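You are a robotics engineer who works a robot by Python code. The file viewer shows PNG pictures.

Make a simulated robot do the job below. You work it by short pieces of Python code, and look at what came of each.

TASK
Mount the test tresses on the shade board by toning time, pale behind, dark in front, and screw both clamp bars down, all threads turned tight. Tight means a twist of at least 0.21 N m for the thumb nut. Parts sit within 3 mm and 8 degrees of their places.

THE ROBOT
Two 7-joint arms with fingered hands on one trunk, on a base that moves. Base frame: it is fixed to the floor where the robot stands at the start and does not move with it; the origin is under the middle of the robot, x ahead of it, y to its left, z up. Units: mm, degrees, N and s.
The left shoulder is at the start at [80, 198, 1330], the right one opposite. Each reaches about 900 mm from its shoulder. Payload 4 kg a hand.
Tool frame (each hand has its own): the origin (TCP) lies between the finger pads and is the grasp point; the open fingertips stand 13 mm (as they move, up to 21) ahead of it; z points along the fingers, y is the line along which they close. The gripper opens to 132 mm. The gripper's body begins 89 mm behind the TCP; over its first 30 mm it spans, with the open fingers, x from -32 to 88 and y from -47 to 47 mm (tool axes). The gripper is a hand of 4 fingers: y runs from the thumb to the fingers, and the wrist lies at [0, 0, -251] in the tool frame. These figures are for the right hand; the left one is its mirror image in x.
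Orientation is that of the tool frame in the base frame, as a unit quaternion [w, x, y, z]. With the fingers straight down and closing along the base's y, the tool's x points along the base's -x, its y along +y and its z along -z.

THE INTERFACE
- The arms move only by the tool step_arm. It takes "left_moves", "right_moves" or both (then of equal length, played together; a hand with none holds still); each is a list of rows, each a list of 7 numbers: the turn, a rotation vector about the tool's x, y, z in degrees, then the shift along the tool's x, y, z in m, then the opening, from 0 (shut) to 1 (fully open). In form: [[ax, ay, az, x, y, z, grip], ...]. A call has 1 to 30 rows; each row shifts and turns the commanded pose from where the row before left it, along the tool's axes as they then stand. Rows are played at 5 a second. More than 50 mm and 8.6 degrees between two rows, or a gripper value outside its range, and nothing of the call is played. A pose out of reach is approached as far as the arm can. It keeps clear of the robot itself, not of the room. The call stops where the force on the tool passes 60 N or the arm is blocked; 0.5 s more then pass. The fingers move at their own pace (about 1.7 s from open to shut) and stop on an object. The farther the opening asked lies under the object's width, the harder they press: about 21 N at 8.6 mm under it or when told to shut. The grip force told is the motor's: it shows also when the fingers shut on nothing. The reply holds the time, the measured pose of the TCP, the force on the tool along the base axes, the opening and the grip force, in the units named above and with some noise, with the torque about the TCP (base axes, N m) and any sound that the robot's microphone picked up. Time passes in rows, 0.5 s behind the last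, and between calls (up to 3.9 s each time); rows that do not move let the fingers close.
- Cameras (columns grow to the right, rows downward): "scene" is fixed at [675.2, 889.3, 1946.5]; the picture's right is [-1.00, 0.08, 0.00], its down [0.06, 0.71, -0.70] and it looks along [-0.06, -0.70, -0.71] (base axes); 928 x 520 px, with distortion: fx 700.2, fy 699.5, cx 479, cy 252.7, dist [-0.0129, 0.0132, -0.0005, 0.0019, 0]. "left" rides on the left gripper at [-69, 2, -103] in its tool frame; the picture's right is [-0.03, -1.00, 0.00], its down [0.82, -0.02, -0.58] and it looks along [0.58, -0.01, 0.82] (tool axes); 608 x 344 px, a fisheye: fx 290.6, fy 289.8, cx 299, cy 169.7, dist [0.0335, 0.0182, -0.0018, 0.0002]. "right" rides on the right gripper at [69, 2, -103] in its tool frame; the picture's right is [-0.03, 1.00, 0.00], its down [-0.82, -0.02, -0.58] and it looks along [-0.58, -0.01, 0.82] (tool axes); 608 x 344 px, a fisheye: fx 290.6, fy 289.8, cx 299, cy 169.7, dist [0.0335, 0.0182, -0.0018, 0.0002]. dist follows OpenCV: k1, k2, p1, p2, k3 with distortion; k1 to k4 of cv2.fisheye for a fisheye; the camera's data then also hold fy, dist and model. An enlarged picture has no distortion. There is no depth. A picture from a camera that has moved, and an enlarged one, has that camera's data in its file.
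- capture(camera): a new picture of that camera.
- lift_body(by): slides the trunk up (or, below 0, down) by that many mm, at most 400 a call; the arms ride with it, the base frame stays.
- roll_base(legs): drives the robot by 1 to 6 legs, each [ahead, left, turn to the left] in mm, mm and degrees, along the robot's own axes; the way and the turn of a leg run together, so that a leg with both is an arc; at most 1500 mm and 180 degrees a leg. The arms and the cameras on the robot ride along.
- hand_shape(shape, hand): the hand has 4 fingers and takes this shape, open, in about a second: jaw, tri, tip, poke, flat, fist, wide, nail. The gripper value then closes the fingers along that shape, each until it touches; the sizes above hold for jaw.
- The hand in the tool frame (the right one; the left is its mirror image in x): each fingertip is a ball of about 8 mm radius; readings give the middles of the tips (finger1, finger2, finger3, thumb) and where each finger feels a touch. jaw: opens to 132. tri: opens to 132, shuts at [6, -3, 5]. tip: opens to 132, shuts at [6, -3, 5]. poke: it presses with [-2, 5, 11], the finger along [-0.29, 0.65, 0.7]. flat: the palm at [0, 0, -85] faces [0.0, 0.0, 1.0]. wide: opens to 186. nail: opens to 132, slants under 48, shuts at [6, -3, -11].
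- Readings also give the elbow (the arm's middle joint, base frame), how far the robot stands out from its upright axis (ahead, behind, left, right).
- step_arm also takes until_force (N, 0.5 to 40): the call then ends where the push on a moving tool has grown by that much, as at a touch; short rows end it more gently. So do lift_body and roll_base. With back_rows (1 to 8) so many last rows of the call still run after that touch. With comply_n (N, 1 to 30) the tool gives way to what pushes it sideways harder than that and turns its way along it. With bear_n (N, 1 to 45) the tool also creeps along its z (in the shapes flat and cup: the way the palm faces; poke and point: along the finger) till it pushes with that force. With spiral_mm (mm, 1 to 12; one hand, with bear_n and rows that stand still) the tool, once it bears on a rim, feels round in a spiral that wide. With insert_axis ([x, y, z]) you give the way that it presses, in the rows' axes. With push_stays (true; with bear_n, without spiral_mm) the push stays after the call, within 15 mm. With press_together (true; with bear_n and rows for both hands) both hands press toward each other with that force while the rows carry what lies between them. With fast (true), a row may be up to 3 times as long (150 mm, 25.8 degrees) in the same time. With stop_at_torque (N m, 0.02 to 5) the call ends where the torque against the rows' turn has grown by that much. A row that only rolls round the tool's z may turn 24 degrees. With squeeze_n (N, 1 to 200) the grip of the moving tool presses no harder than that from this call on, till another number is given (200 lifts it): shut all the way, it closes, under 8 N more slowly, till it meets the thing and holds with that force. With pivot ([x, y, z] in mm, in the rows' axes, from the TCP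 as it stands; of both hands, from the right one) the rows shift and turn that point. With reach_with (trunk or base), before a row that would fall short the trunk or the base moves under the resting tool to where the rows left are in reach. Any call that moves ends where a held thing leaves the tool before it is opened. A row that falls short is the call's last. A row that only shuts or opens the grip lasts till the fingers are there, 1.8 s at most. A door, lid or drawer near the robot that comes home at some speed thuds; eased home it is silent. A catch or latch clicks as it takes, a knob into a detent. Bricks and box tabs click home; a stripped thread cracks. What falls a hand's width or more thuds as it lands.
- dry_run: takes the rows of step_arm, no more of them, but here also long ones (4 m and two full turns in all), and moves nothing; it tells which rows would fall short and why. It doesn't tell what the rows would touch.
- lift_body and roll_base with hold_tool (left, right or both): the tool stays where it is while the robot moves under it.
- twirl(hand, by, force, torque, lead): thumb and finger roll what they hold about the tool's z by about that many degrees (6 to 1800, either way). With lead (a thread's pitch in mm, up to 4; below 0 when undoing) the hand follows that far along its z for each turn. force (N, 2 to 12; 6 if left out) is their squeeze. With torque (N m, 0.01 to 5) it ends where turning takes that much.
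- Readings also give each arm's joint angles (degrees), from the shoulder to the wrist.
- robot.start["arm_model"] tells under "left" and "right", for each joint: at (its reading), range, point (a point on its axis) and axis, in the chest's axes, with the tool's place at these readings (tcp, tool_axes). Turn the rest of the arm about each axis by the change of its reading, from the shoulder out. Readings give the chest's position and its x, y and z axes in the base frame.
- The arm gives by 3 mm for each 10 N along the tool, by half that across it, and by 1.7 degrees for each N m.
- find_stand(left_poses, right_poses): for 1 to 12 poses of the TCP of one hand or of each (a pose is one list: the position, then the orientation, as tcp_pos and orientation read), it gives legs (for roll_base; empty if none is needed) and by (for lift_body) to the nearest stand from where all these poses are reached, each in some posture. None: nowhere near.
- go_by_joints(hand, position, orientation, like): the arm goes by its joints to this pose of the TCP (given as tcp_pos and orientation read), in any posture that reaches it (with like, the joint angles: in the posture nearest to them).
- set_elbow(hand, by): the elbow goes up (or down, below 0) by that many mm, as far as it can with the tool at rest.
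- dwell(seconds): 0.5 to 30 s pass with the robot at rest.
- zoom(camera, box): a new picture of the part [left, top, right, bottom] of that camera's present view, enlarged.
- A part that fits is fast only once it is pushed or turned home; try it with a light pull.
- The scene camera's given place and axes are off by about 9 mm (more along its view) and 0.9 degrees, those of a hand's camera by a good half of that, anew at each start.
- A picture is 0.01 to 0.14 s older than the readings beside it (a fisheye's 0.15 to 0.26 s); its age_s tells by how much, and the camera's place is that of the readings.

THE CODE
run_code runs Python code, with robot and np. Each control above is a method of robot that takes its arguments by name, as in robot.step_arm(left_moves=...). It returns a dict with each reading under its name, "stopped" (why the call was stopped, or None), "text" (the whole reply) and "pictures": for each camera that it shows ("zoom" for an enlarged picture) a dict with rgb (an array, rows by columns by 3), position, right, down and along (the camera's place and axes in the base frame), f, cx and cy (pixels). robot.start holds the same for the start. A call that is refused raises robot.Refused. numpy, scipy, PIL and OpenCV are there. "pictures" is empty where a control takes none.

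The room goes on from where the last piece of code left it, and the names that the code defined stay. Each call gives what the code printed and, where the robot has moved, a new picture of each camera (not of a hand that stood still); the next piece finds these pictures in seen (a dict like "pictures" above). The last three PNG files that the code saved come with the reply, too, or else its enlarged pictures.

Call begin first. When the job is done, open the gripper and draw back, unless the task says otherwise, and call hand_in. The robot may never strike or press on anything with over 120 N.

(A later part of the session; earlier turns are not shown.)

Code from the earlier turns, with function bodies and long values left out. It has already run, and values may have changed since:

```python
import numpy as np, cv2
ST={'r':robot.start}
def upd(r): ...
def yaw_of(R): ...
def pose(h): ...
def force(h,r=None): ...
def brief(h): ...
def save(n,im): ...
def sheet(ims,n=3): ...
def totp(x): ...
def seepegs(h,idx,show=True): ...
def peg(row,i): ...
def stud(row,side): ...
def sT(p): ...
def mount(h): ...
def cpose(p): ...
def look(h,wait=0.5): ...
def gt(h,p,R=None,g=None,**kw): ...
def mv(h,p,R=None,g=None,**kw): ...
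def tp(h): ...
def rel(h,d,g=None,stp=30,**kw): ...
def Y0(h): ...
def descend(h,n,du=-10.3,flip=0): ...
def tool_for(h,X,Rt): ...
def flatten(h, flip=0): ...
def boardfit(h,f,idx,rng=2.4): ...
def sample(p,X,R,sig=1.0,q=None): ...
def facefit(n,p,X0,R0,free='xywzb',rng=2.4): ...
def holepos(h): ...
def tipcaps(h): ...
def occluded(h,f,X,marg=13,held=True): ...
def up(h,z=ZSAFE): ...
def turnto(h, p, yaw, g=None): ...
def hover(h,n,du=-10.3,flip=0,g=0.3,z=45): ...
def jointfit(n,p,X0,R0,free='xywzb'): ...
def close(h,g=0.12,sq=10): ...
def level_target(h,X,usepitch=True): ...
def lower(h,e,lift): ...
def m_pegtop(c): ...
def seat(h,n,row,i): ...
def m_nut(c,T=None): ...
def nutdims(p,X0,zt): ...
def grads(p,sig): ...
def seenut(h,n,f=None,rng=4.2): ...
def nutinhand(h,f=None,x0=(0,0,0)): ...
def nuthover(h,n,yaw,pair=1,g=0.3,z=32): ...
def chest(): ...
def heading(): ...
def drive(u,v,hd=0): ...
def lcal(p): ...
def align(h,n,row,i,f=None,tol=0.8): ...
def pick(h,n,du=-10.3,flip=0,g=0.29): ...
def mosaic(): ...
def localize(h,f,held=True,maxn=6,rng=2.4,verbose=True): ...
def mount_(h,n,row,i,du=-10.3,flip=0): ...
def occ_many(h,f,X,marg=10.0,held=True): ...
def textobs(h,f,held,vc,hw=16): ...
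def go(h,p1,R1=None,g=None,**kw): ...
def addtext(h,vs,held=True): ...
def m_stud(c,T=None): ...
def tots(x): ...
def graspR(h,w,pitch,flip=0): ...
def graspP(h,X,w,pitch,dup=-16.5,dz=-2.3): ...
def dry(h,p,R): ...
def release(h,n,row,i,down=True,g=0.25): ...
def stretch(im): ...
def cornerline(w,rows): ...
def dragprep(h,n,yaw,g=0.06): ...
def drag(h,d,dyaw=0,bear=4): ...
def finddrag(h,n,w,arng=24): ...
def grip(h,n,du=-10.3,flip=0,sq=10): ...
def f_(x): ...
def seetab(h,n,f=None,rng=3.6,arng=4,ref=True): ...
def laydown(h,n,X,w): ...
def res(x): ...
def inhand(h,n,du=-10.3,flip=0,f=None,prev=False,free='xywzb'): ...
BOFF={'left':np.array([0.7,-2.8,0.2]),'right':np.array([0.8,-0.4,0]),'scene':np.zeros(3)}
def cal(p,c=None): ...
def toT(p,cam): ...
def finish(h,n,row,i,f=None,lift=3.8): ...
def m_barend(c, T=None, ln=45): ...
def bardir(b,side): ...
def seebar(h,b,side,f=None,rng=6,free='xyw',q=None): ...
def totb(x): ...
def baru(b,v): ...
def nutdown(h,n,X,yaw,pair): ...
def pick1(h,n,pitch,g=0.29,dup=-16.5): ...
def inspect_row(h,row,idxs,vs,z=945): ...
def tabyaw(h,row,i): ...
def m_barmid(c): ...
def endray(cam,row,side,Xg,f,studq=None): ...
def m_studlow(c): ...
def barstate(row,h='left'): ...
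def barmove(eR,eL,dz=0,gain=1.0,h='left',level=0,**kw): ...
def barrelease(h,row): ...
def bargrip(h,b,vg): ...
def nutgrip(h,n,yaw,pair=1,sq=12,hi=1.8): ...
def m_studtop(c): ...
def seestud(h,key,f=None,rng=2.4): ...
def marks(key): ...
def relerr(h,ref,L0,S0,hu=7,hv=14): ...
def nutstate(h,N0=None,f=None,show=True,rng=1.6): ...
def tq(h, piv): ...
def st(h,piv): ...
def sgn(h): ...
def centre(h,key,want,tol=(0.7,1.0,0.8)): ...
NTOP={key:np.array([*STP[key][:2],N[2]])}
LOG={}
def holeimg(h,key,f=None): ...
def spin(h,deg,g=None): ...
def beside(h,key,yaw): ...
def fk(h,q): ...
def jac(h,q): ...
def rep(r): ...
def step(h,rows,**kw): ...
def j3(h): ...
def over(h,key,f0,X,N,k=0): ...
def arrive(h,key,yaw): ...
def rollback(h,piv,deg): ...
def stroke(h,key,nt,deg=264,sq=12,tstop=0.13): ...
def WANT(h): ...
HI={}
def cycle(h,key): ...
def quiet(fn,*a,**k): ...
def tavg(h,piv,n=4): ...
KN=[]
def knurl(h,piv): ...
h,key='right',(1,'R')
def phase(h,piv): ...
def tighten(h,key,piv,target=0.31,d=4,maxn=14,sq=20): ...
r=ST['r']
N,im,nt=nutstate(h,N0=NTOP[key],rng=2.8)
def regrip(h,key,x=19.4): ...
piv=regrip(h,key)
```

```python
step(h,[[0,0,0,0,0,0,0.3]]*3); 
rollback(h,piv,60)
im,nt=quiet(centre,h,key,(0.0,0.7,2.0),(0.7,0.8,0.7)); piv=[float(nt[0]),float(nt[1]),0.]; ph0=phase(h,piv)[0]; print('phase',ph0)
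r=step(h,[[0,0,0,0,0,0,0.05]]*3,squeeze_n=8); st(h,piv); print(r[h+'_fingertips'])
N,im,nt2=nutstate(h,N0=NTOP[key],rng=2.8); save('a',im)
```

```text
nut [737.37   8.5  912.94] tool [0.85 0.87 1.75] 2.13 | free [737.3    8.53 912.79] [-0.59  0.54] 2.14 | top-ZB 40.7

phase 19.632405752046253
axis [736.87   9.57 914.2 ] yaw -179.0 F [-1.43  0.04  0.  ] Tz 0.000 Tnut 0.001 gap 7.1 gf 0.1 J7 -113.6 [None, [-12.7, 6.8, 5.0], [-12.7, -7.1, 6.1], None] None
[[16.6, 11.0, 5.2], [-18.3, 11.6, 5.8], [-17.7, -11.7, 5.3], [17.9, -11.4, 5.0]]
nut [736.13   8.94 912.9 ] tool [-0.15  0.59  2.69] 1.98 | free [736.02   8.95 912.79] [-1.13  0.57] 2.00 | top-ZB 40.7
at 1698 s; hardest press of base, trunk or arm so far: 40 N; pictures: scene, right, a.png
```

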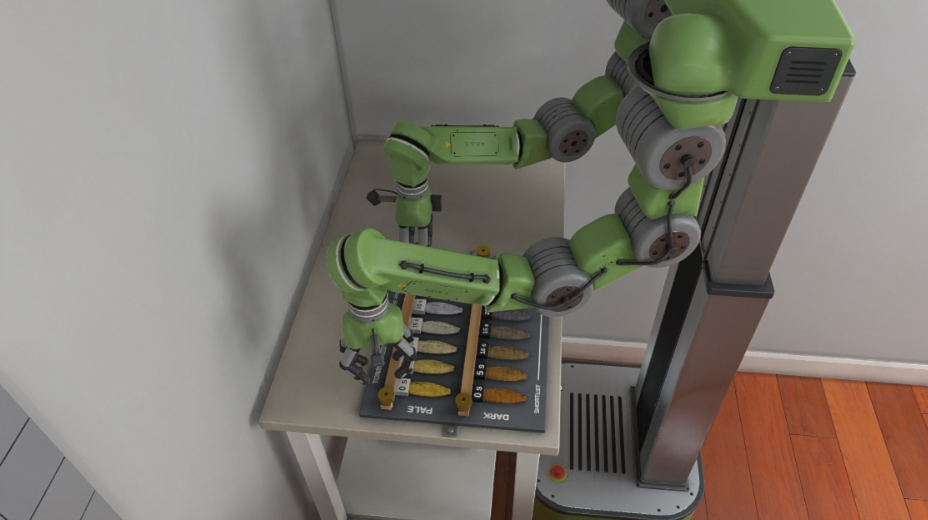

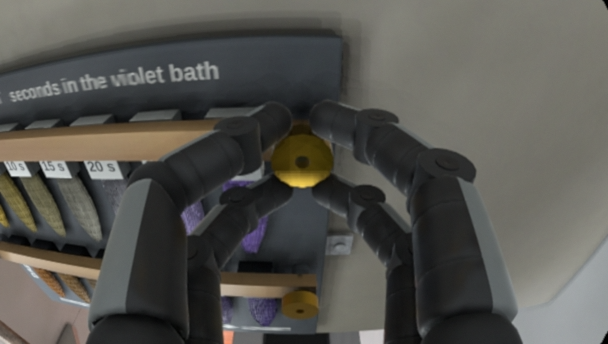

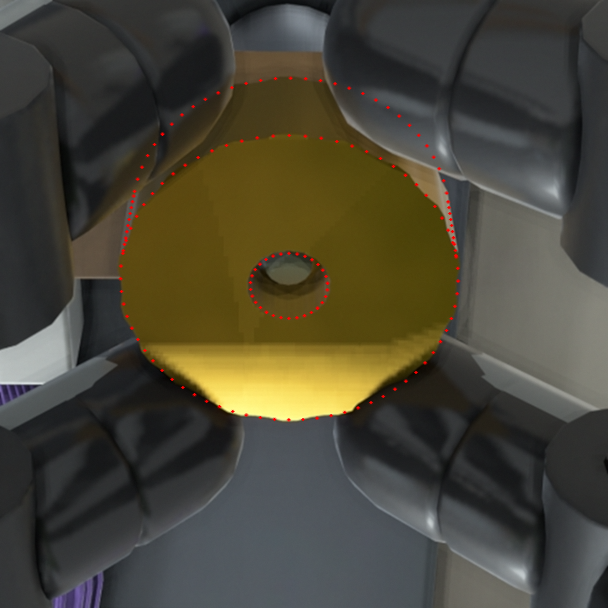

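```python
r=step(h,[[0,0,0,0,0,0,0.0]]*4,squeeze_n=10); st(h,piv); print(r[h+'_fingertips'])
def tighten4(h,piv,target=0.31,d=2.5,maxn=8,sq=10):
    y0=yaw_of(pose(h)[1])
    for k in range(maxn):
        r=step(h,[[0,0,d/2,0,0,0,0.0]]*2,squeeze_n=sq)
        T,s=tavg(h,piv); r=ST['r']
        print('hand %.1f T %.3f +-%.3f'%((y0-yaw_of(pose(h)[1])+90)%360-90,T,s),'F',force(h),'gf',r[h+'_gripper_force'],'gap',r[h+'_finger_gap'],r.get(h+'_touch'))
        if T>=target or np.linalg.norm(force(h)[:2])>8: break
    return T
if np.linalg.norm(force(h))<6: T=tighten4(h,piv,target=0.28,maxn=5)
```

```text
axis [735.99   9.41 914.21] yaw -178.9 F [-3.29  0.21 -0.3 ] Tz -0.050 Tnut -0.047 gap 0.6 gf 9.7 J7 -113.5 [None, [-14.8, 3.5, 3.5], [-14.6, -2.6, 2.9], None] None
[[17.8, 5.7, 3.9], [-18.5, 7.2, 4.5], [-19.0, -6.2, 3.0], [19.4, -6.0, 3.6]]
hand 2.5 T 0.006 +-0.022 F [-4.68 -1.67 -0.3 ] gf 9.7 gap 0.0 [[16.1, 2.4, 3.6], [-13.1, 2.8, 2.8], [-12.7, -2.5, 3.6], None]
hand 5.2 T 0.074 +-0.029 F [-4.94 -2.43  0.4 ] gf 10.2 gap 0.0 [[12.6, 2.8, 4.9], None, [-15.5, -1.5, 4.7], [13.5, 0.1, 3.8]]
hand 7.6 T 0.172 +-0.039 F [-5.84 -3.61  0.4 ] gf 10.2 gap 0.0 [None, None, [-15.2, -2.1, 4.5], None]
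hand 9.5 T 0.244 +-0.013 F [-5.07 -3.37  1.2 ] gf 10.0 gap 0.0 [[14.6, 4.0, 4.3], None, [-14.2, -0.3, 5.7], None]
hand 12.0 T 0.327 +-0.026 F [-5.6  -0.52  1.9 ] gf 9.7 gap 0.0 [[14.2, 4.4, 3.9], None, [-13.9, -2.1, 5.5], None]
at 1714 s; hardest press of base, trunk or arm so far: 40 N; pictures: scene, right
```

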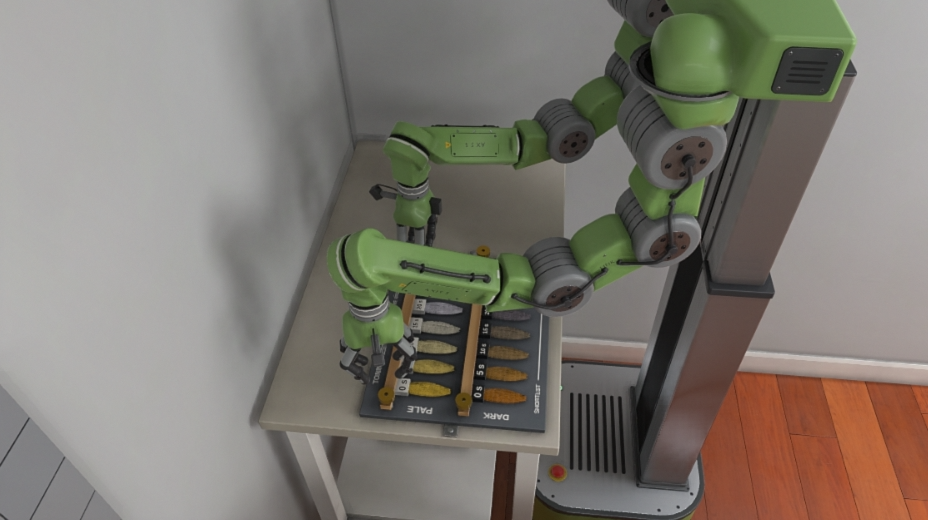

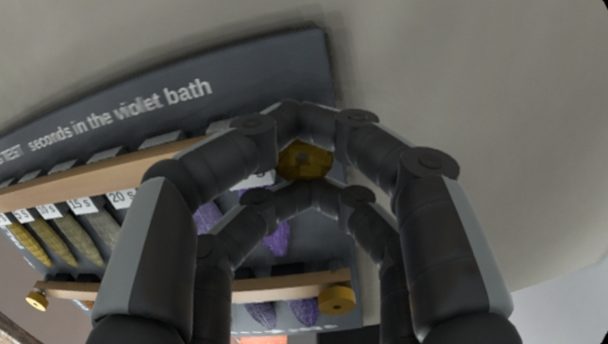

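```python
T=tighten4(h,piv,target=0.365,d=1.5,maxn=3)
```

```text
hand 1.5 T 0.330 +-0.018 F [-5.51 -2.13  3.4 ] gf 10.4 gap 0.0 [[14.6, 3.3, 4.3], None, [-14.6, -1.6, 6.0], None]
hand 3.0 T 0.309 +-0.018 F [-5.39 -1.09  3.4 ] gf 10.2 gap 0.0 [[14.0, 4.0, 4.3], None, [-13.3, -2.1, 5.7], None]
hand 4.9 T 0.211 +-0.028 F [-4.78 -1.08  2.4 ] gf 10.7 gap 0.0 [[14.8, 3.9, 5.2], None, None, None]
at 1722 s; hardest press of base, trunk or arm so far: 40 N; pictures: scene, right
```

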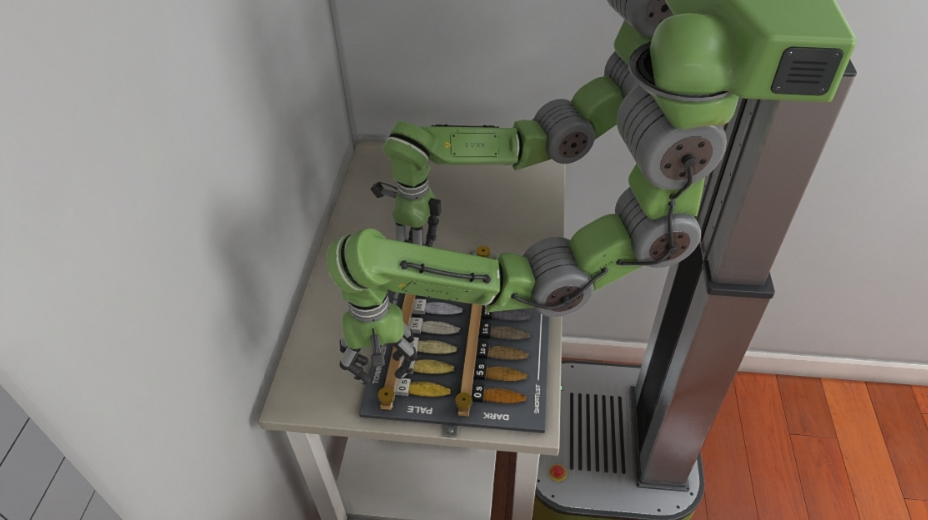

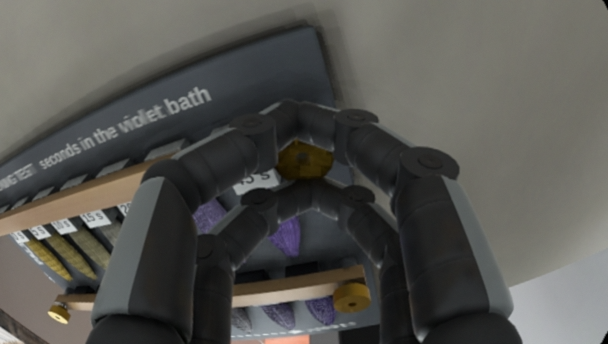

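```python
r=step(h,[[0,0,0,0,0,0,0.3]]*4); st(h,piv)
im,nt=quiet(centre,h,key,(18.0,0.7,2.5),(2,2,1.5)); print('phase',[phase(h,nt)[:2] for i in range(2)],'before',ph0)
save('a',np.hstack([holeimg(h,key),phase(h,nt)[2][:, :240].repeat(3,0)]))
```

```text
axis [735.28   9.33 915.8 ] yaw 164.5 F [-0.22 -0.45 -0.2 ] Tz 0.010 Tnut 0.011 gap 39.3 gf 0.1 J7 -98.4 None None
nut [735.97   8.48 914.28] tool [17.01  1.05  2.39] 2.28 | free [735.96   8.49 914.25] [-0.12  0.03] 2.28 | top-ZB 42.1

phase [(np.float64(6.697026673541643), np.float64(3.0811493122615885)), (np.float64(6.70346712951806), np.float64(3.026929337036978))] before 19.632405752046253
nut [735.94   8.49 914.32] tool [17.07  1.01  2.36] 2.28 | free [735.95   8.49 914.34] [-0.1  -0.03] 2.28 | top-ZB 42.1
at 1727 s; hardest press of base, trunk or arm so far: 40 N; pictures: scene, right, a.png
```

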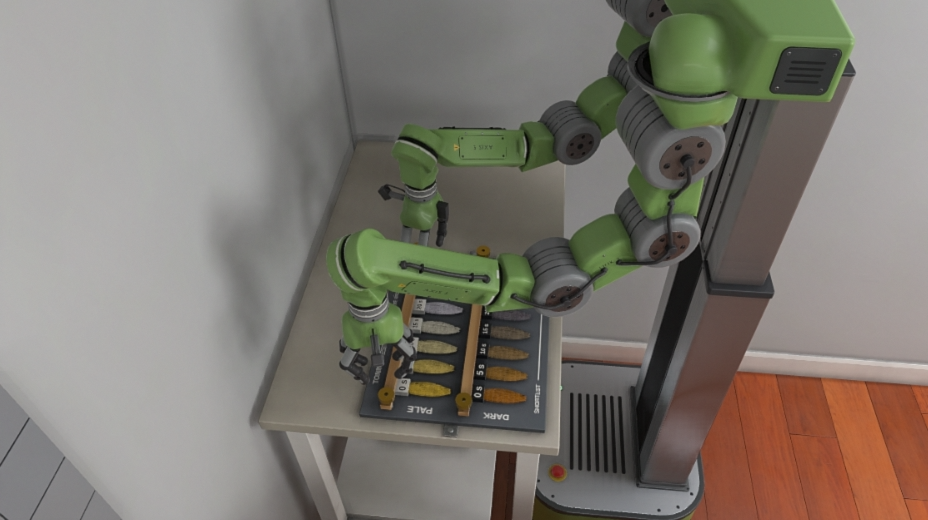

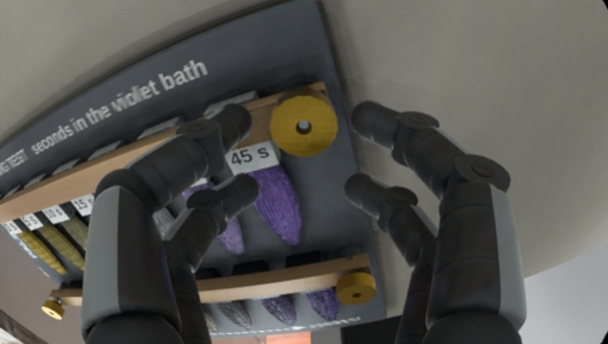

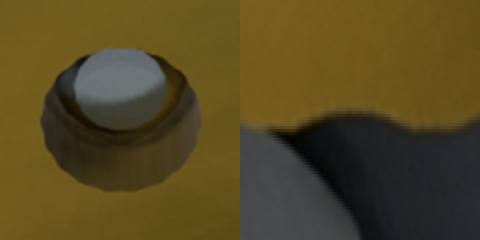

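```python
def tavg(h,piv,n=4):
    v=[]
    for i in range(n):
        r=upd(robot.dwell(seconds=0.5)); v.append(tq(h,piv))
        for l in r['text'].split('\n'):
            if any(w in l for w in ('sound','heard','crack','click','thud','leant')): print('!!',l)
    return float(np.mean(v)),float(np.std(v))
rollback(h,[17,1,0],35)
im,nt=quiet(centre,h,key,(0.3,0.7,2.0),(0.7,0.8,0.7)); piv=[float(nt[0]),float(nt[1]),0.]; ph0=phase(h,piv)[0]; print('phase',ph0)
r=step(h,[[0,0,0,0,0,0,0.05]]*2+[[0,0,0,0,0,0,0.0]]*3,squeeze_n=12); st(h,piv)
T=tighten4(h,piv,target=0.40,d=4,maxn=6,sq=12)
```

```text
nut [736.65   8.45 912.38] tool [0.18 0.57 1.55] 2.10 | free [736.56   8.42 912.2 ] [-0.19  0.63] 2.11 | top-ZB 40.2

phase 6.8062070685283516
axis [734.75   9.86 912.  ] yaw -161.1 F [-1.39 -2.39 -1.1 ] Tz 0.030 Tnut 0.032 gap 3.3 gf 9.9 J7 -130.6 [[13.1, 3.5, 2.2], [-13.3, 3.8, 2.8], [-12.7, -4.3, 2.8], [12.7, -1.2, 1.7]] None
hand 3.3 T 0.293 +-0.025 F [-4.3  -3.74  2.1 ] gf 11.8 gap 0.0 [[14.2, 3.9, 3.7], [-14.2, 1.1, 5.7], [-13.0, -4.0, 6.0], None]
hand 7.5 T 0.348 +-0.015 F [-4.08 -3.8   1.1 ] gf 12.1 gap 0.0 [[14.4, 4.2, 3.7], [-13.7, 2.5, 6.2], [-12.8, -4.8, 6.7], None]
hand 11.4 T 0.236 +-0.029 F [-4.11 -3.09  3.2 ] gf 11.9 gap 0.0 [[15.4, 0.9, 6.3], None, [-14.7, -1.4, 6.5], None]
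hand 15.6 T 0.238 +-0.029 F [-5.96 -3.53  1.3 ] gf 11.7 gap 0.0 [[15.2, 0.9, 6.5], None, [-15.0, -0.3, 6.2], None]
hand 19.6 T 0.213 +-0.015 F [-3.78 -3.24  4.  ] gf 12.3 gap 0.0 None
hand 24.0 T 0.041 +-0.048 F [-5.54 -4.17  6.8 ] gf 11.8 gap 0.0 [None, None, [-15.8, 3.3, 6.0], None]
at 1752 s; hardest press of base, trunk or arm so far: 40 N; pictures: scene, right, 3204_zoom.png, 3208_zoom.png, 3210_zoom.png
```

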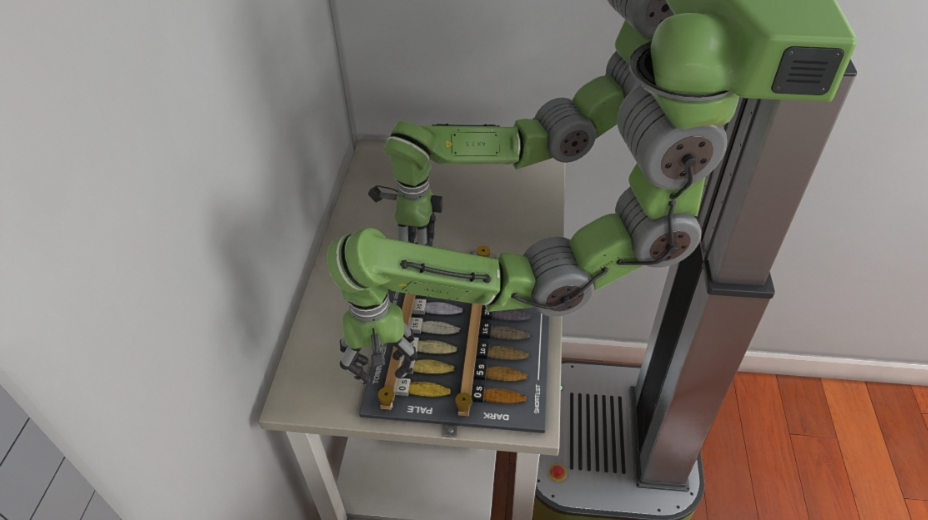

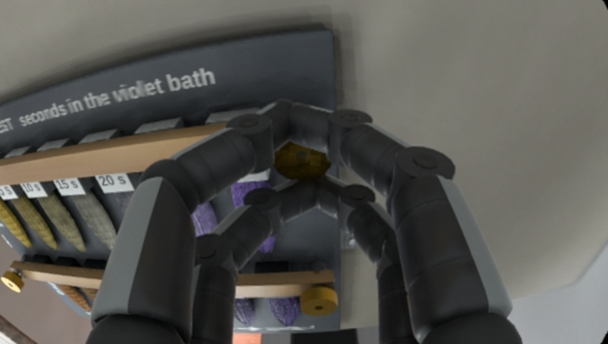

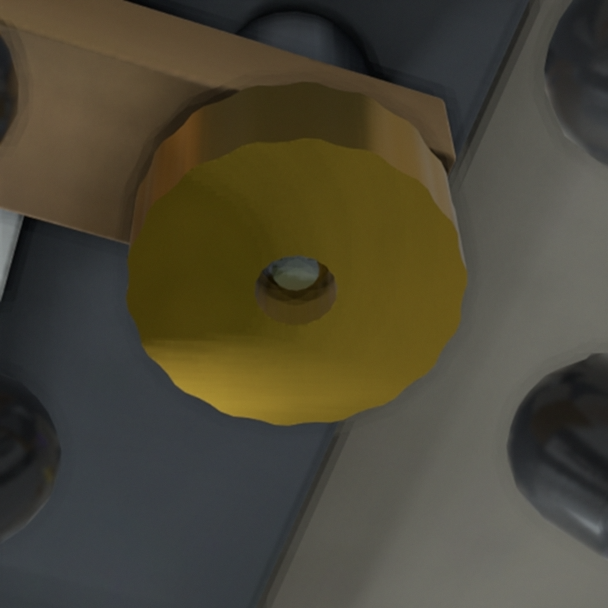

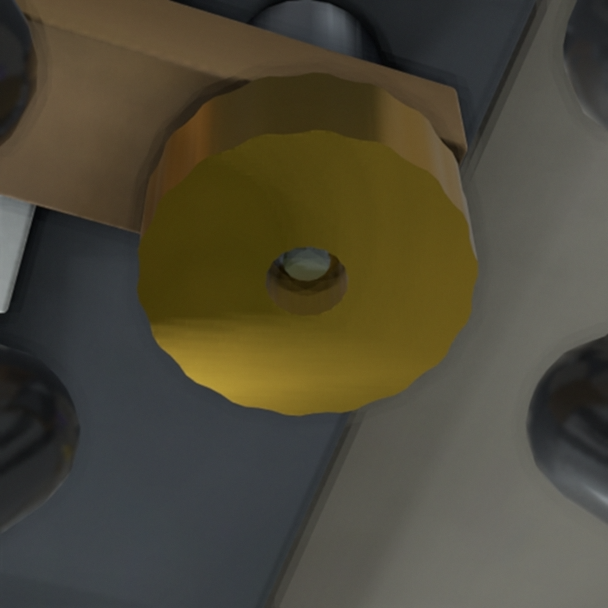

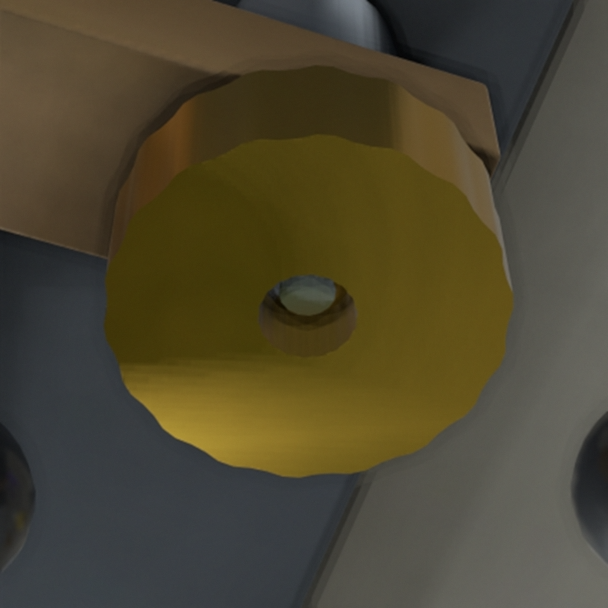

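```python
r=ST['r']; print(r[h+'_fingertips'])
r=step(h,[[0,0,0,0,0,0,0.3]]*4); st(h,piv)
im,nt=quiet(centre,h,key,(18.0,0.7,2.5),(2,2,1.5)); print('phase',[phase(h,nt)[:2] for i in range(2)],'before',ph0)
save('a',np.hstack([holeimg(h,key),phase(h,nt)[2][:, :240].repeat(3,0)]))
```

```text
[[17.2, -1.1, 2.2], [-18.1, 6.8, 5.9], [-18.1, 1.2, 2.8], [18.5, -6.9, 5.2]]
axis [735.79  11.21 917.2 ] yaw 175.0 F [-0.9  -0.06  0.5 ] Tz 0.000 Tnut 0.001 gap 40.6 gf 0.2 J7 -107.9 None None
nut [735.7    7.61 912.03] tool [17.36  1.15  1.55] 2.28 | free [735.71   7.62 912.06] [-0.15 -0.06] 2.26 | top-ZB 39.8

phase [(np.float64(18.262222096210962), np.float64(3.0961767931719364)), (np.float64(18.302003196238985), np.float64(3.095432202581533))] before 6.8062070685283516
nut [735.81   7.61 911.94] tool [17.48  1.03  1.64] 2.28 | free [735.82   7.62 911.95] [-0.14 -0.01] 2.26 | top-ZB 39.7
at 1758 s; hardest press of base, trunk or arm so far: 40 N; pictures: scene, right, a.png
```

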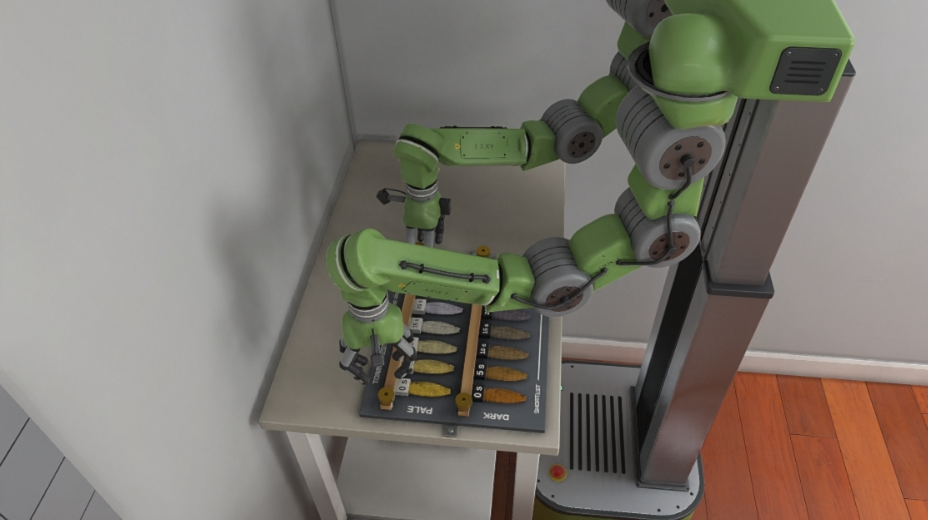

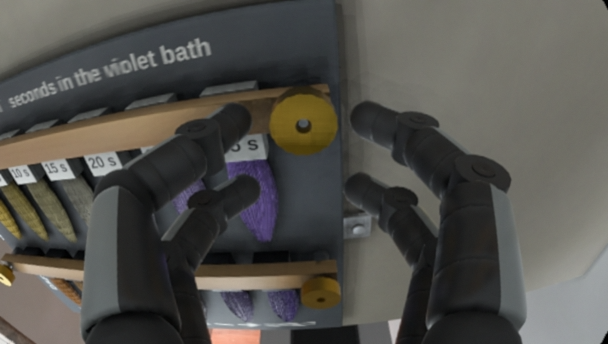

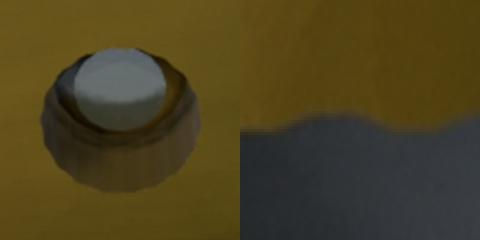

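```python
rel(h,[0,0,14],stp=7); rel(h,[0,0,42]); brief('right'); brief('left')
r=drive(175,45,0); print(j3('left'),j3('right')); brief('right'); brief('left'); print(BOFF)
```

```text
right p [719.05  12.51 969.5 ] yaw 174.9 z [0.008, -0.002, -1.0] F [-0.6  0.9  0.4] T [-0.01 -0.02 -0.01] gap 40.6 gf 0.0 stop None
left p [743.65 344.4  970.1 ] yaw 106.2 z [-0.006, 0.006, -1.0] F [ 0.7  0.2 -0.7] T [-0.01  0.03 -0.01] gap 38.7 gf 0.0 stop None
   > hardest press of base, trunk or arm so far: 40 N
   > stops so far: 5
base [ 170.48   44.41 1372.4 ] 0.0 None
[  66.  194. -167.] [  50. -211. -164.]
right p [631.43  39.03 971.1 ] yaw 175.0 z [0.012, -0.003, -1.0] F [-0.4 -0.5  0.2] T [-0.01  0.01 -0.01] gap 40.6 gf 0.1 stop None
left p [656.39 369.46 970.  ] yaw 106.1 z [-0.001, 0.003, -1.0] F [1.2 0.2 0.2] T [-0.03  0.01  0.  ] gap 38.7 gf 0.1 stop None
{'left': array([ 0.7, -2.8,  0.2]), 'right': array([ 0.8, -0.4,  0. ]), 'scene': array([0., 0., 0.])}
at 1761 s; hardest press of base, trunk or arm so far: 40 N; pictures: scene, right, left
```

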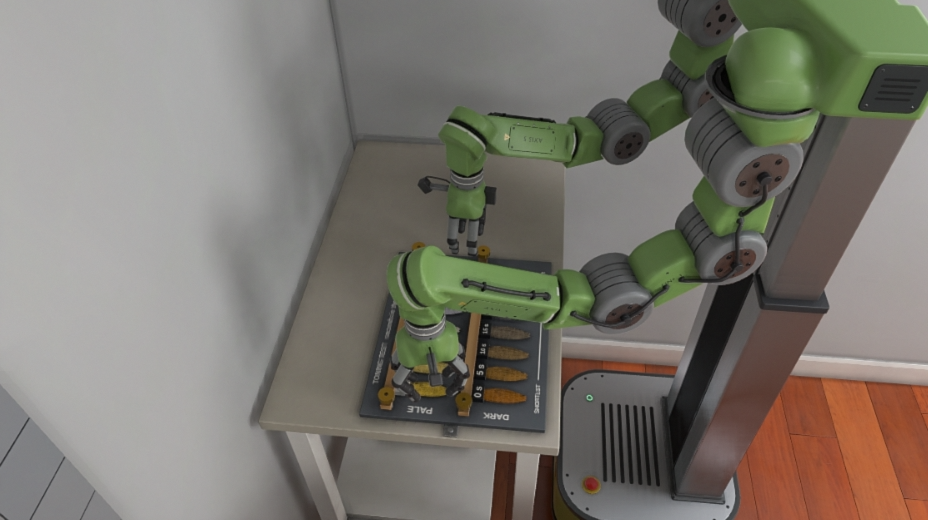

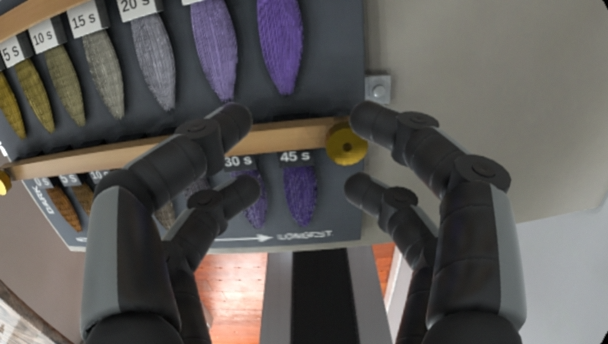

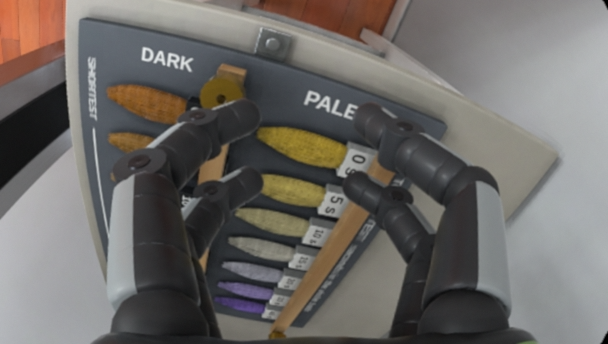

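```python
def centre(h,key,want,tol=(0.7,1.0,0.8)):
    for k in range(4):
        N,im,nt=nutstate(h,N0=NTOP[key],rng=3.2)
        NTOP[key]=(NTOP[key]+N)/2
        e=nt-np.array(want)
        if np.all(np.abs(e)<tol): break
        if k==3: break
        rel(h,pose(h)[1]@e*0.8)
    return im,nt
h,key='left',(0,'L'); spin(h,-209); im1=arrive(h,key,315); print(j3(h),ST['r']['left_joint angles'])
h,key='right',(0,'R'); im2=arrive(h,key,200); print(j3(h),ST['r']['right_joint angles'])
save('a',np.hstack([im1,im2]))
```

```text
nut [607.2  357.81 916.41] tool [-17.96   0.09  32.91] 2.03 | free [607.21 357.81 916.38] [0.11 0.46] 2.04 | top-ZB 44.2
nut [606.54 357.71 915.53] tool [-19.11   0.18   4.19] 2.05 | free [606.52 357.73 915.46] [0.08 0.38] 2.05 | top-ZB 43.3
nut [606.61 357.04 916.09] tool [-18.52   0.5    2.33] 1.98 | free [606.61 357.04 916.09] [ 0.03 -0.01] 1.98 | top-ZB 43.9
[  56.  189. -166.] [21.6, -8.4, 29.8, 93.9, 114.8, 154.2, 137.9]
nut [604.66   9.23 914.61] tool [19.16  0.84 30.28] 2.14 | free [604.64   9.25 914.57] [-0.45 -0.1 ] 2.15 | top-ZB 42.4
nut [603.75   8.44 915.39] tool [19.65  0.87  2.71] 2.05 | free [603.67   8.44 915.25] [-0.33  0.39] 2.05 | top-ZB 43.2
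nut [604.75   9.66 914.71] tool [18.7   1.18  2.19] 2.03 | free [604.74   9.67 914.68] [-0.33  0.21] 2.03 | top-ZB 42.5
[  15. -227. -152.] [-25.8, -24.6, 64.1, 67.5, 128.6, 136.4, -135.4]
at 1776 s; hardest press of base, trunk or arm so far: 40 N; pictures: scene, right, left, a.png
```

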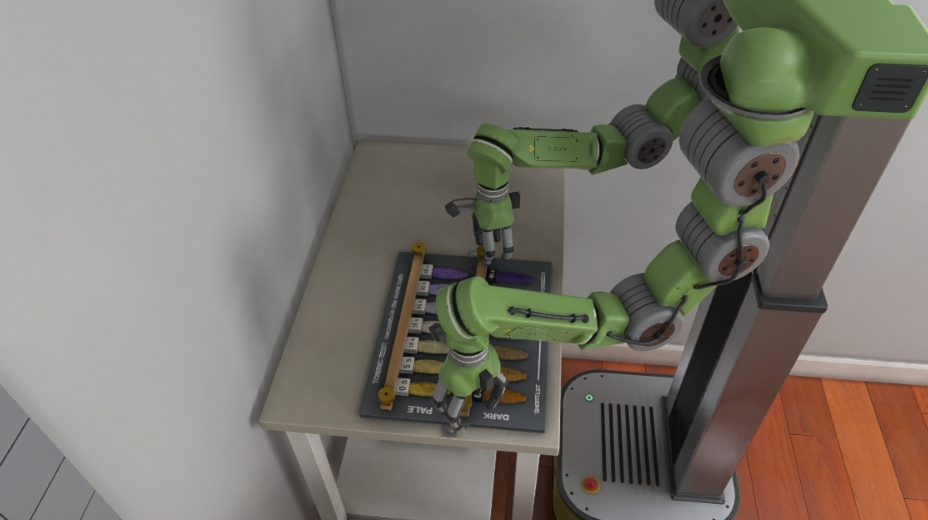

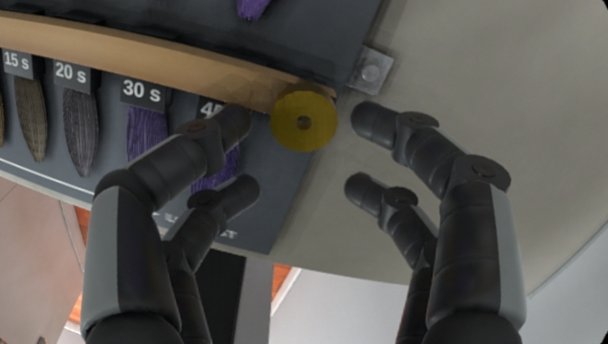

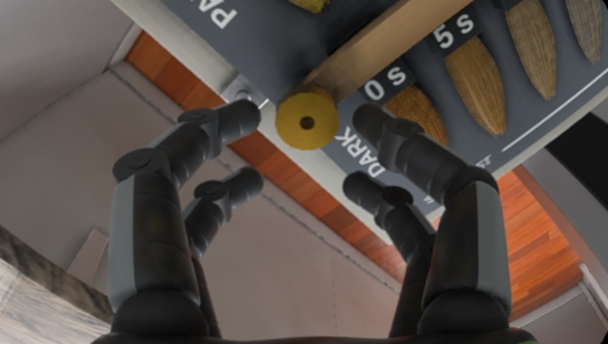

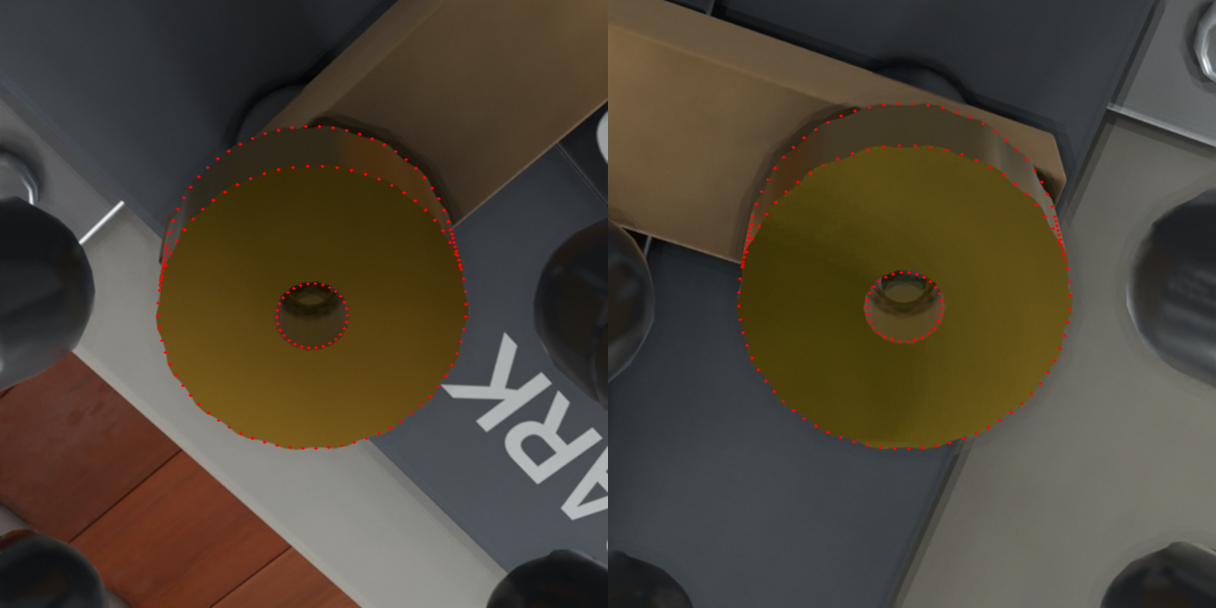

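```python
stop=False
for h,key in (('left',(0,'L')),('left',(0,'L')),('right',(0,'R')),('left',(0,'L')),('right',(0,'R')),('left',(0,'L'))):
    stop,done,piv=quiet(cycle,h,key)
    a=j3('left')
    if stop or (a[0]<0 and a[1]<172): print('halt',a); break
save('a',sheet(HI[(0,'L')]+HI.get((0,'R'),[]),4))
```

```text
nut [605.04 356.38 915.49] tool [-18.2    0.28   1.89] 2.07 | free [605.01 356.38 915.43] [ 0.3  -0.05] 2.07 | top-ZB 43.3
axis [603.97 361.82 918.2 ] yaw -173.0 F [-4.79  0.04  0.2 ] Tz 0.060 Tnut 0.072 gap 18.3 gf 11.6 J7 25.2 [[-19.0, 14.1, 5.8], None, None, [-17.8, -13.3, 4.5]] None
axis [605.21 361.36 916.85] yaw 51.0 F [-1.6   0.42 -0.5 ] Tz 0.080 Tnut 0.052 gap 17.3 gf 12.0 J7 -102.5 [[-19.6, 15.2, 4.8], None, None, [-18.2, -12.2, 4.5]] None
(0, 'L') turned 264 total 483 J3 [  -3.  173. -144.]
nut [605.06 358.33 916.17] tool [-18.31  -0.06   2.14] 2.09 | free [605.05 358.33 916.09] [0.49 0.32] 2.09 | top-ZB 44.0
axis [603.65 361.24 916.4 ] yaw -172.8 F [-3.29  0.21 -0.3 ] Tz 0.030 Tnut 0.041 gap 19.6 gf 11.9 J7 23.8 [[-17.3, 14.5, 4.7], None, None, [-17.7, -12.5, 4.8]] None
axis [606.18 362.05 917.32] yaw 50.6 F [ 2.03  1.69 -0.6 ] Tz 0.020 Tnut 0.029 gap 19.5 gf 12.1 J7 -104.5 [[-16.1, 13.6, 5.2], None, None, [-17.6, -13.5, 4.0]] None
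(0, 'L') turned 264 total 748 J3 [   2.  174. -148.]
nut [604.83   9.71 914.5 ] tool [18.69  1.15  2.3 ] 2.10 | free [604.81   9.72 914.44] [-0.43  0.24] 2.10 | top-ZB 42.3
axis [603.23  11.17 915.73] yaw 71.6 F [-3.13 -1.79 -0.3 ] Tz -0.030 Tnut 0.011 gap 21.0 gf 12.5 J7 -11.2 [[19.2, 14.8, 5.2], None, None, [18.3, -12.4, 4.4]] None
axis [603.08  11.83 914.94] yaw -64.2 F [-1.01  1.64 -0.7 ] Tz 0.020 Tnut 0.014 gap 20.3 gf 11.4 J7 112.3 [[18.8, 14.3, 5.1], None, None, [17.9, -13.2, 4.5]] None
(0, 'R') turned 264 total 1056 J3 [  86. -193. -167.]
nut [606.32 357.38 913.98] tool [-18.67   0.83   2.51] 2.06 | free [606.29 357.4  913.9 ] [0.45 0.25] 2.05 | top-ZB 41.8
axis [603.84 361.17 915.6 ] yaw -172.9 F [-3.53  1.49 -0.4 ] Tz 0.040 Tnut 0.078 gap 18.6 gf 12.0 J7 22.4 [[-18.6, 14.6, 4.6], None, None, [-18.9, -13.8, 5.1]] None
axis [605.44 360.12 915.05] yaw 51.4 F [-1.3  2.1 -0.4] Tz 0.060 Tnut 0.017 gap 18.2 gf 12.1 J7 -105.0 [[-17.8, 14.8, 5.5], None, None, [-18.6, -12.1, 4.6]] None
(0, 'L') turned 264 total 1012 J3 [   8.  177. -151.]
nut [604.97   8.92 912.7 ] tool [18.24 -0.13  2.2 ] 2.10 | free [604.96   8.94 912.69] [-0.44 -0.09] 2.10 | top-ZB 40.5
axis [602.81  11.62 914.  ] yaw 71.7 F [ 0.41 -2.77 -0.8 ] Tz 0.040 Tnut 0.017 gap 19.1 gf 11.5 J7 -10.7 [[18.4, 13.6, 5.0], None, None, [18.9, -12.1, 5.2]] None
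axis [601.96  12.46 914.2 ] yaw -64.1 F [-2.71 -0.19 -0.5 ] Tz 0.090 Tnut 0.044 gap 19.0 gf 11.7 J7 112.9 [[18.7, 12.3, 4.2], None, None, [18.7, -13.9, 5.6]] None
(0, 'R') turned 264 total 1320 J3 [  86. -194. -167.]
nut [605.78 357.45 915.76] tool [-17.87   0.47   2.24] 2.15 | free [605.77 357.45 915.7 ] [0.19 0.27] 2.15 | top-ZB 43.6
axis [603.34 360.83 914.66] yaw -172.7 F [-2.02 -1.18 -0.8 ] Tz 0.040 Tnut 0.025 gap 18.6 gf 11.7 J7 21.1 [[-19.5, 14.2, 4.9], None, None, [-18.2, -12.9, 4.9]] None
axis [605.91 361.77 915.11] yaw 51.4 F [-0.38  0.95 -0.1 ] Tz 0.050 Tnut 0.034 gap 17.7 gf 12.1 J7 -106.4 [[-18.7, 14.0, 5.7], None, None, [-17.2, -12.8, 4.7]] None
(0, 'L') turned 264 total 1275 J3 [  12.  178. -153.]
at 1896 s; hardest press of base, trunk or arm so far: 40 N; pictures: scene, a.png
```

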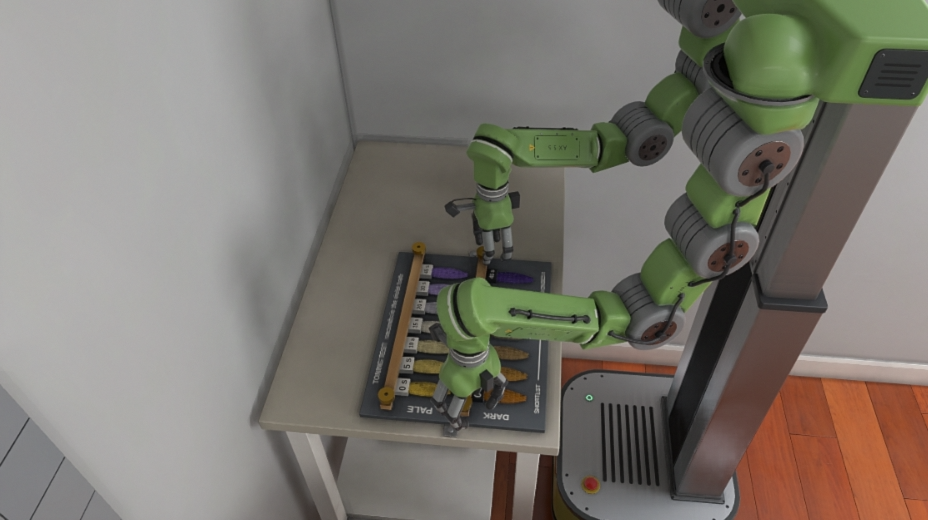

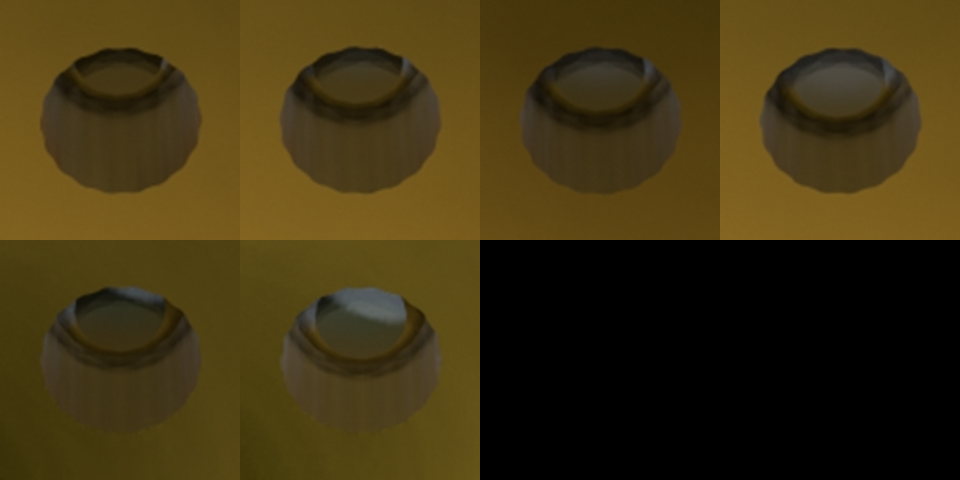

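```python
def tighten(h,key,piv,target=0.31,d=4,maxn=14,sq=20,n=4):
    y0=yaw_of(pose(h)[1]); KN.clear(); p0,a,im=phase(h,piv); KN.append(im); tot=0; m=max(2,int(np.ceil(d/8)))
    for k in range(maxn):
        ya=yaw_of(pose(h)[1])
        r=step(h,[[0,0,d/m,0,0,d/m/360/1000,0.05]]*m,pivot=piv,squeeze_n=sq)
        T,s=tavg(h,piv,n); r=ST['r']; p1,a,im=phase(h,piv); KN.append(im)
        dh=(ya-yaw_of(pose(h)[1])+90)%360-90; c=dh-min(dh/2,5); tot+=(p1-p0-c+10)%20-10+c; p0=p1
        print('hand %.1f nut %.1f (amp %.1f) T %.3f +-%.3f'%((y0-yaw_of(pose(h)[1])+90)%360-90,tot,a,T,s),'F',force(h),'gf',r[h+'_gripper_force'],'gap',r[h+'_finger_gap'])
        if T>=target or np.linalg.norm(force(h)[:2])>7: break
    LOG[key]+=tot
    save('a',np.vstack(KN[-8:])); return T
h,key='right',(0,'R')
piv=regrip(h,key,18.8)
T=tighten(h,key,piv,target=0.12,d=16,maxn=12,n=3); print(LOG[key])
```

```text
nut [604.14   9.41 913.48] tool [19.37  0.41  2.63] 2.11 | free [604.13   9.42 913.47] [-0.24 -0.01] 2.11 | top-ZB 41.3

axis [604.72  11.57 915.16] yaw -160.3 F [-0.2  -0.55 -0.4 ] Tz -0.020 Tnut -0.011 gap 20.2 gf 12.4 J7 -133.6 [[19.1, 14.3, 4.8], None, None, [19.0, -13.7, 5.5]] None
[[18.0, 19.0, 6.1], [-18.1, 6.2, 0.7], [-17.8, -6.2, -0.3], [18.9, -19.0, 5.2]]
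axis [604.82  11.59 914.96] yaw -160.3 F [-0.4  -0.58  0.  ] Tz 0.030 Tnut 0.038 gap 19.4 gf 20.3 J7 -133.6 [[18.5, 14.5, 5.3], None, None, [19.0, -14.2, 5.1]] None
phase 14.061757664048514 16.172428215667026
hand 15.7 nut 16.5 (amp 2.8) T -0.001 +-0.032 F [-0.28  0.97 -0.1 ] gf 19.5 gap 19.2
hand 31.8 nut 31.8 (amp 2.8) T 0.013 +-0.015 F [-2.66 -2.12 -0.5 ] gf 19.8 gap 18.7
hand 47.6 nut 48.1 (amp 3.1) T 0.018 +-0.006 F [ 0.08 -2.12  0.7 ] gf 20.0 gap 18.4
hand 63.8 nut 64.5 (amp 2.9) T 0.027 +-0.017 F [-2.27 -0.93  1.  ] gf 19.9 gap 18.4
hand 79.9 nut 80.7 (amp 3.2) T 0.036 +-0.028 F [-2.41 -2.37  0.1 ] gf 20.1 gap 18.3
hand 95.6 nut 96.2 (amp 3.2) T 0.063 +-0.001 F [-1.89 -4.11 -0.3 ] gf 20.1 gap 18.1
hand 111.8 nut 112.2 (amp 3.1) T 0.085 +-0.027 F [-2.59 -2.51  0.4 ] gf 20.2 gap 18.1
hand 127.4 nut 127.6 (amp 3.0) T 0.065 +-0.017 F [-3.7  -3.12 -0.1 ] gf 19.5 gap 18.1
hand 143.9 nut 143.5 (amp 2.9) T 0.102 +-0.011 F [-4.06 -3.9   0.2 ] gf 19.9 gap 18.1
hand 159.6 nut 158.7 (amp 3.0) T 0.115 +-0.033 F [-5.02 -2.55 -0.5 ] gf 20.2 gap 18.1
hand 176.0 nut 167.8 (amp 3.1) T -0.034 +-0.014 F [2.58 3.12 0.1 ] gf 20.9 gap 18.1
hand 191.6 nut 174.9 (amp 2.9) T 0.141 +-0.012 F [4.54 1.85 0.  ] gf 20.1 gap 18.2
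1495.3222832114814
at 1928 s; hardest press of base, trunk or arm so far: 40 N; pictures: scene, right, a.png
```

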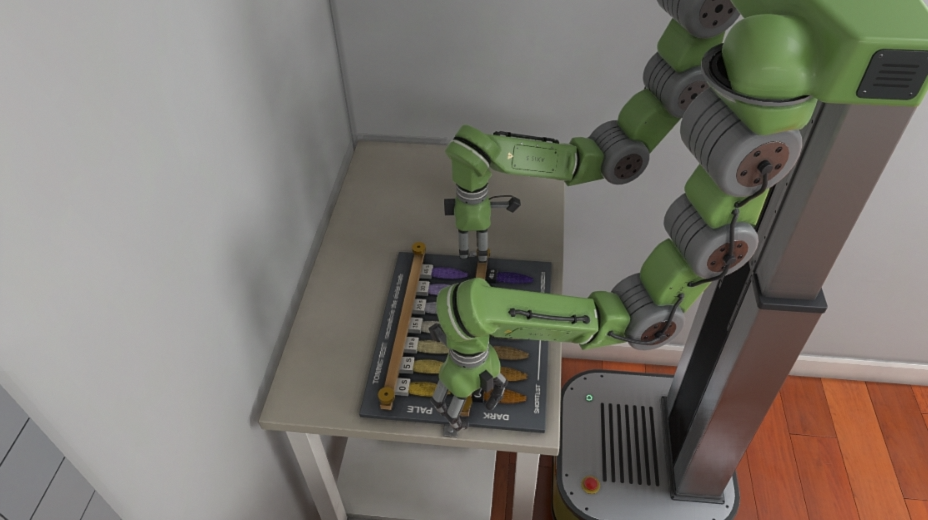

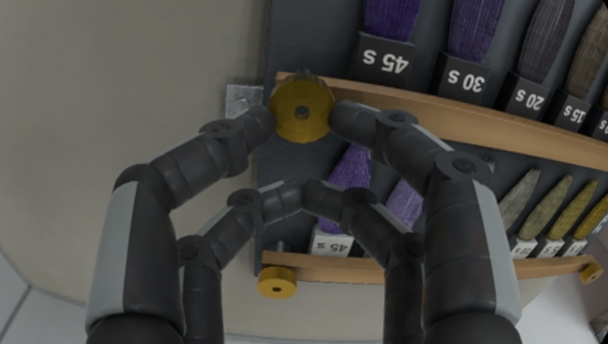

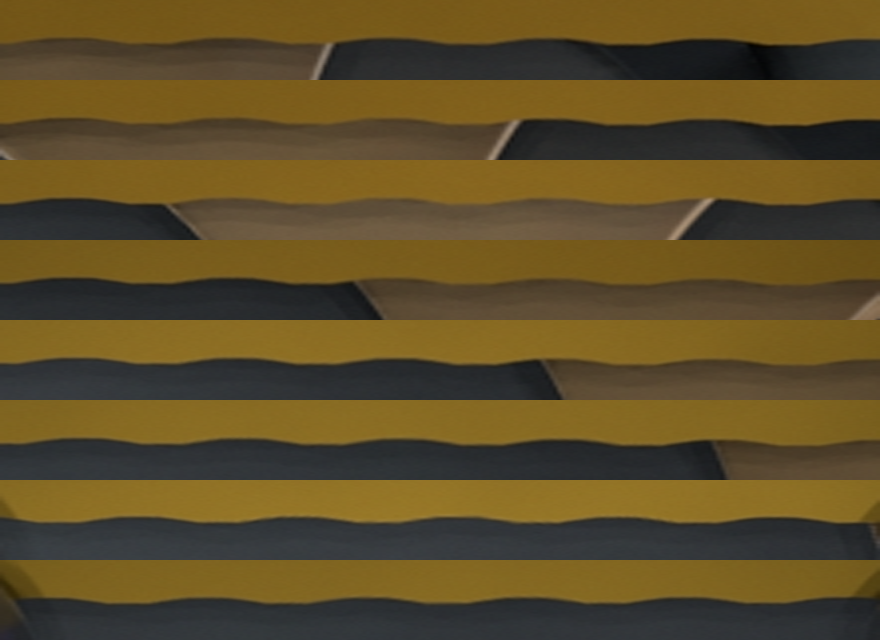

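```python
rollback(h,piv,150)
piv=regrip(h,key,18.8)
T=tighten(h,key,piv,target=0.24,d=3,maxn=7,n=4); print(LOG[key])
```

```text
nut [604.05   9.59 912.88] tool [19.37  1.35  2.18] 2.21 | free [603.97   9.63 912.7 ] [-0.38  0.69] 2.21 | top-ZB 40.7

axis [604.47  10.06 912.14] yaw 157.6 F [ 1.21 -0.49  0.2 ] Tz -0.070 Tnut -0.072 gap 17.7 gf 12.4 J7 -91.6 [[18.7, 14.8, 3.9], None, None, [18.8, -13.5, 5.6]] None
[[18.4, 20.1, 5.4], [-18.8, 6.2, 1.4], [-18.1, -5.6, 0.6], [18.0, -17.9, 4.8]]
axis [604.52  10.37 912.14] yaw 157.6 F [0.93 0.48 0.2 ] Tz -0.040 Tnut -0.056 gap 15.8 gf 19.8 J7 -91.6 [[18.6, 14.6, 4.4], None, None, [17.4, -12.0, 5.2]] None
phase 11.483375827743885 11.115972645280294
hand 2.8 nut -0.1 (amp 3.1) T 0.037 +-0.007 F [ 0.98  0.18 -0.2 ] gf 20.2 gap 15.4
hand 5.7 nut 1.0 (amp 2.9) T 0.128 +-0.037 F [ 0.65  1.44 -0.2 ] gf 20.3 gap 15.4
hand 8.3 nut 1.6 (amp 3.0) T 0.167 +-0.022 F [1.02 1.1  0.1 ] gf 20.4 gap 15.8
hand 11.1 nut 4.0 (amp 3.0) T 0.169 +-0.008 F [0.89 0.16 1.  ] gf 19.5 gap 15.8
hand 14.5 nut 6.2 (amp 2.8) T 0.175 +-0.032 F [1.08 1.32 0.  ] gf 20.2 gap 15.8
hand 17.5 nut 8.7 (amp 3.0) T 0.177 +-0.018 F [-0.02  1.22 -0.3 ] gf 19.8 gap 15.8
hand 20.3 nut 11.7 (amp 2.9) T 0.191 +-0.012 F [-0.19  0.47 -0.6 ] gf 19.5 gap 15.8
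1507.0245463468973
at 1960 s; hardest press of base, trunk or arm so far: 40 N; pictures: scene, right, a.png
```

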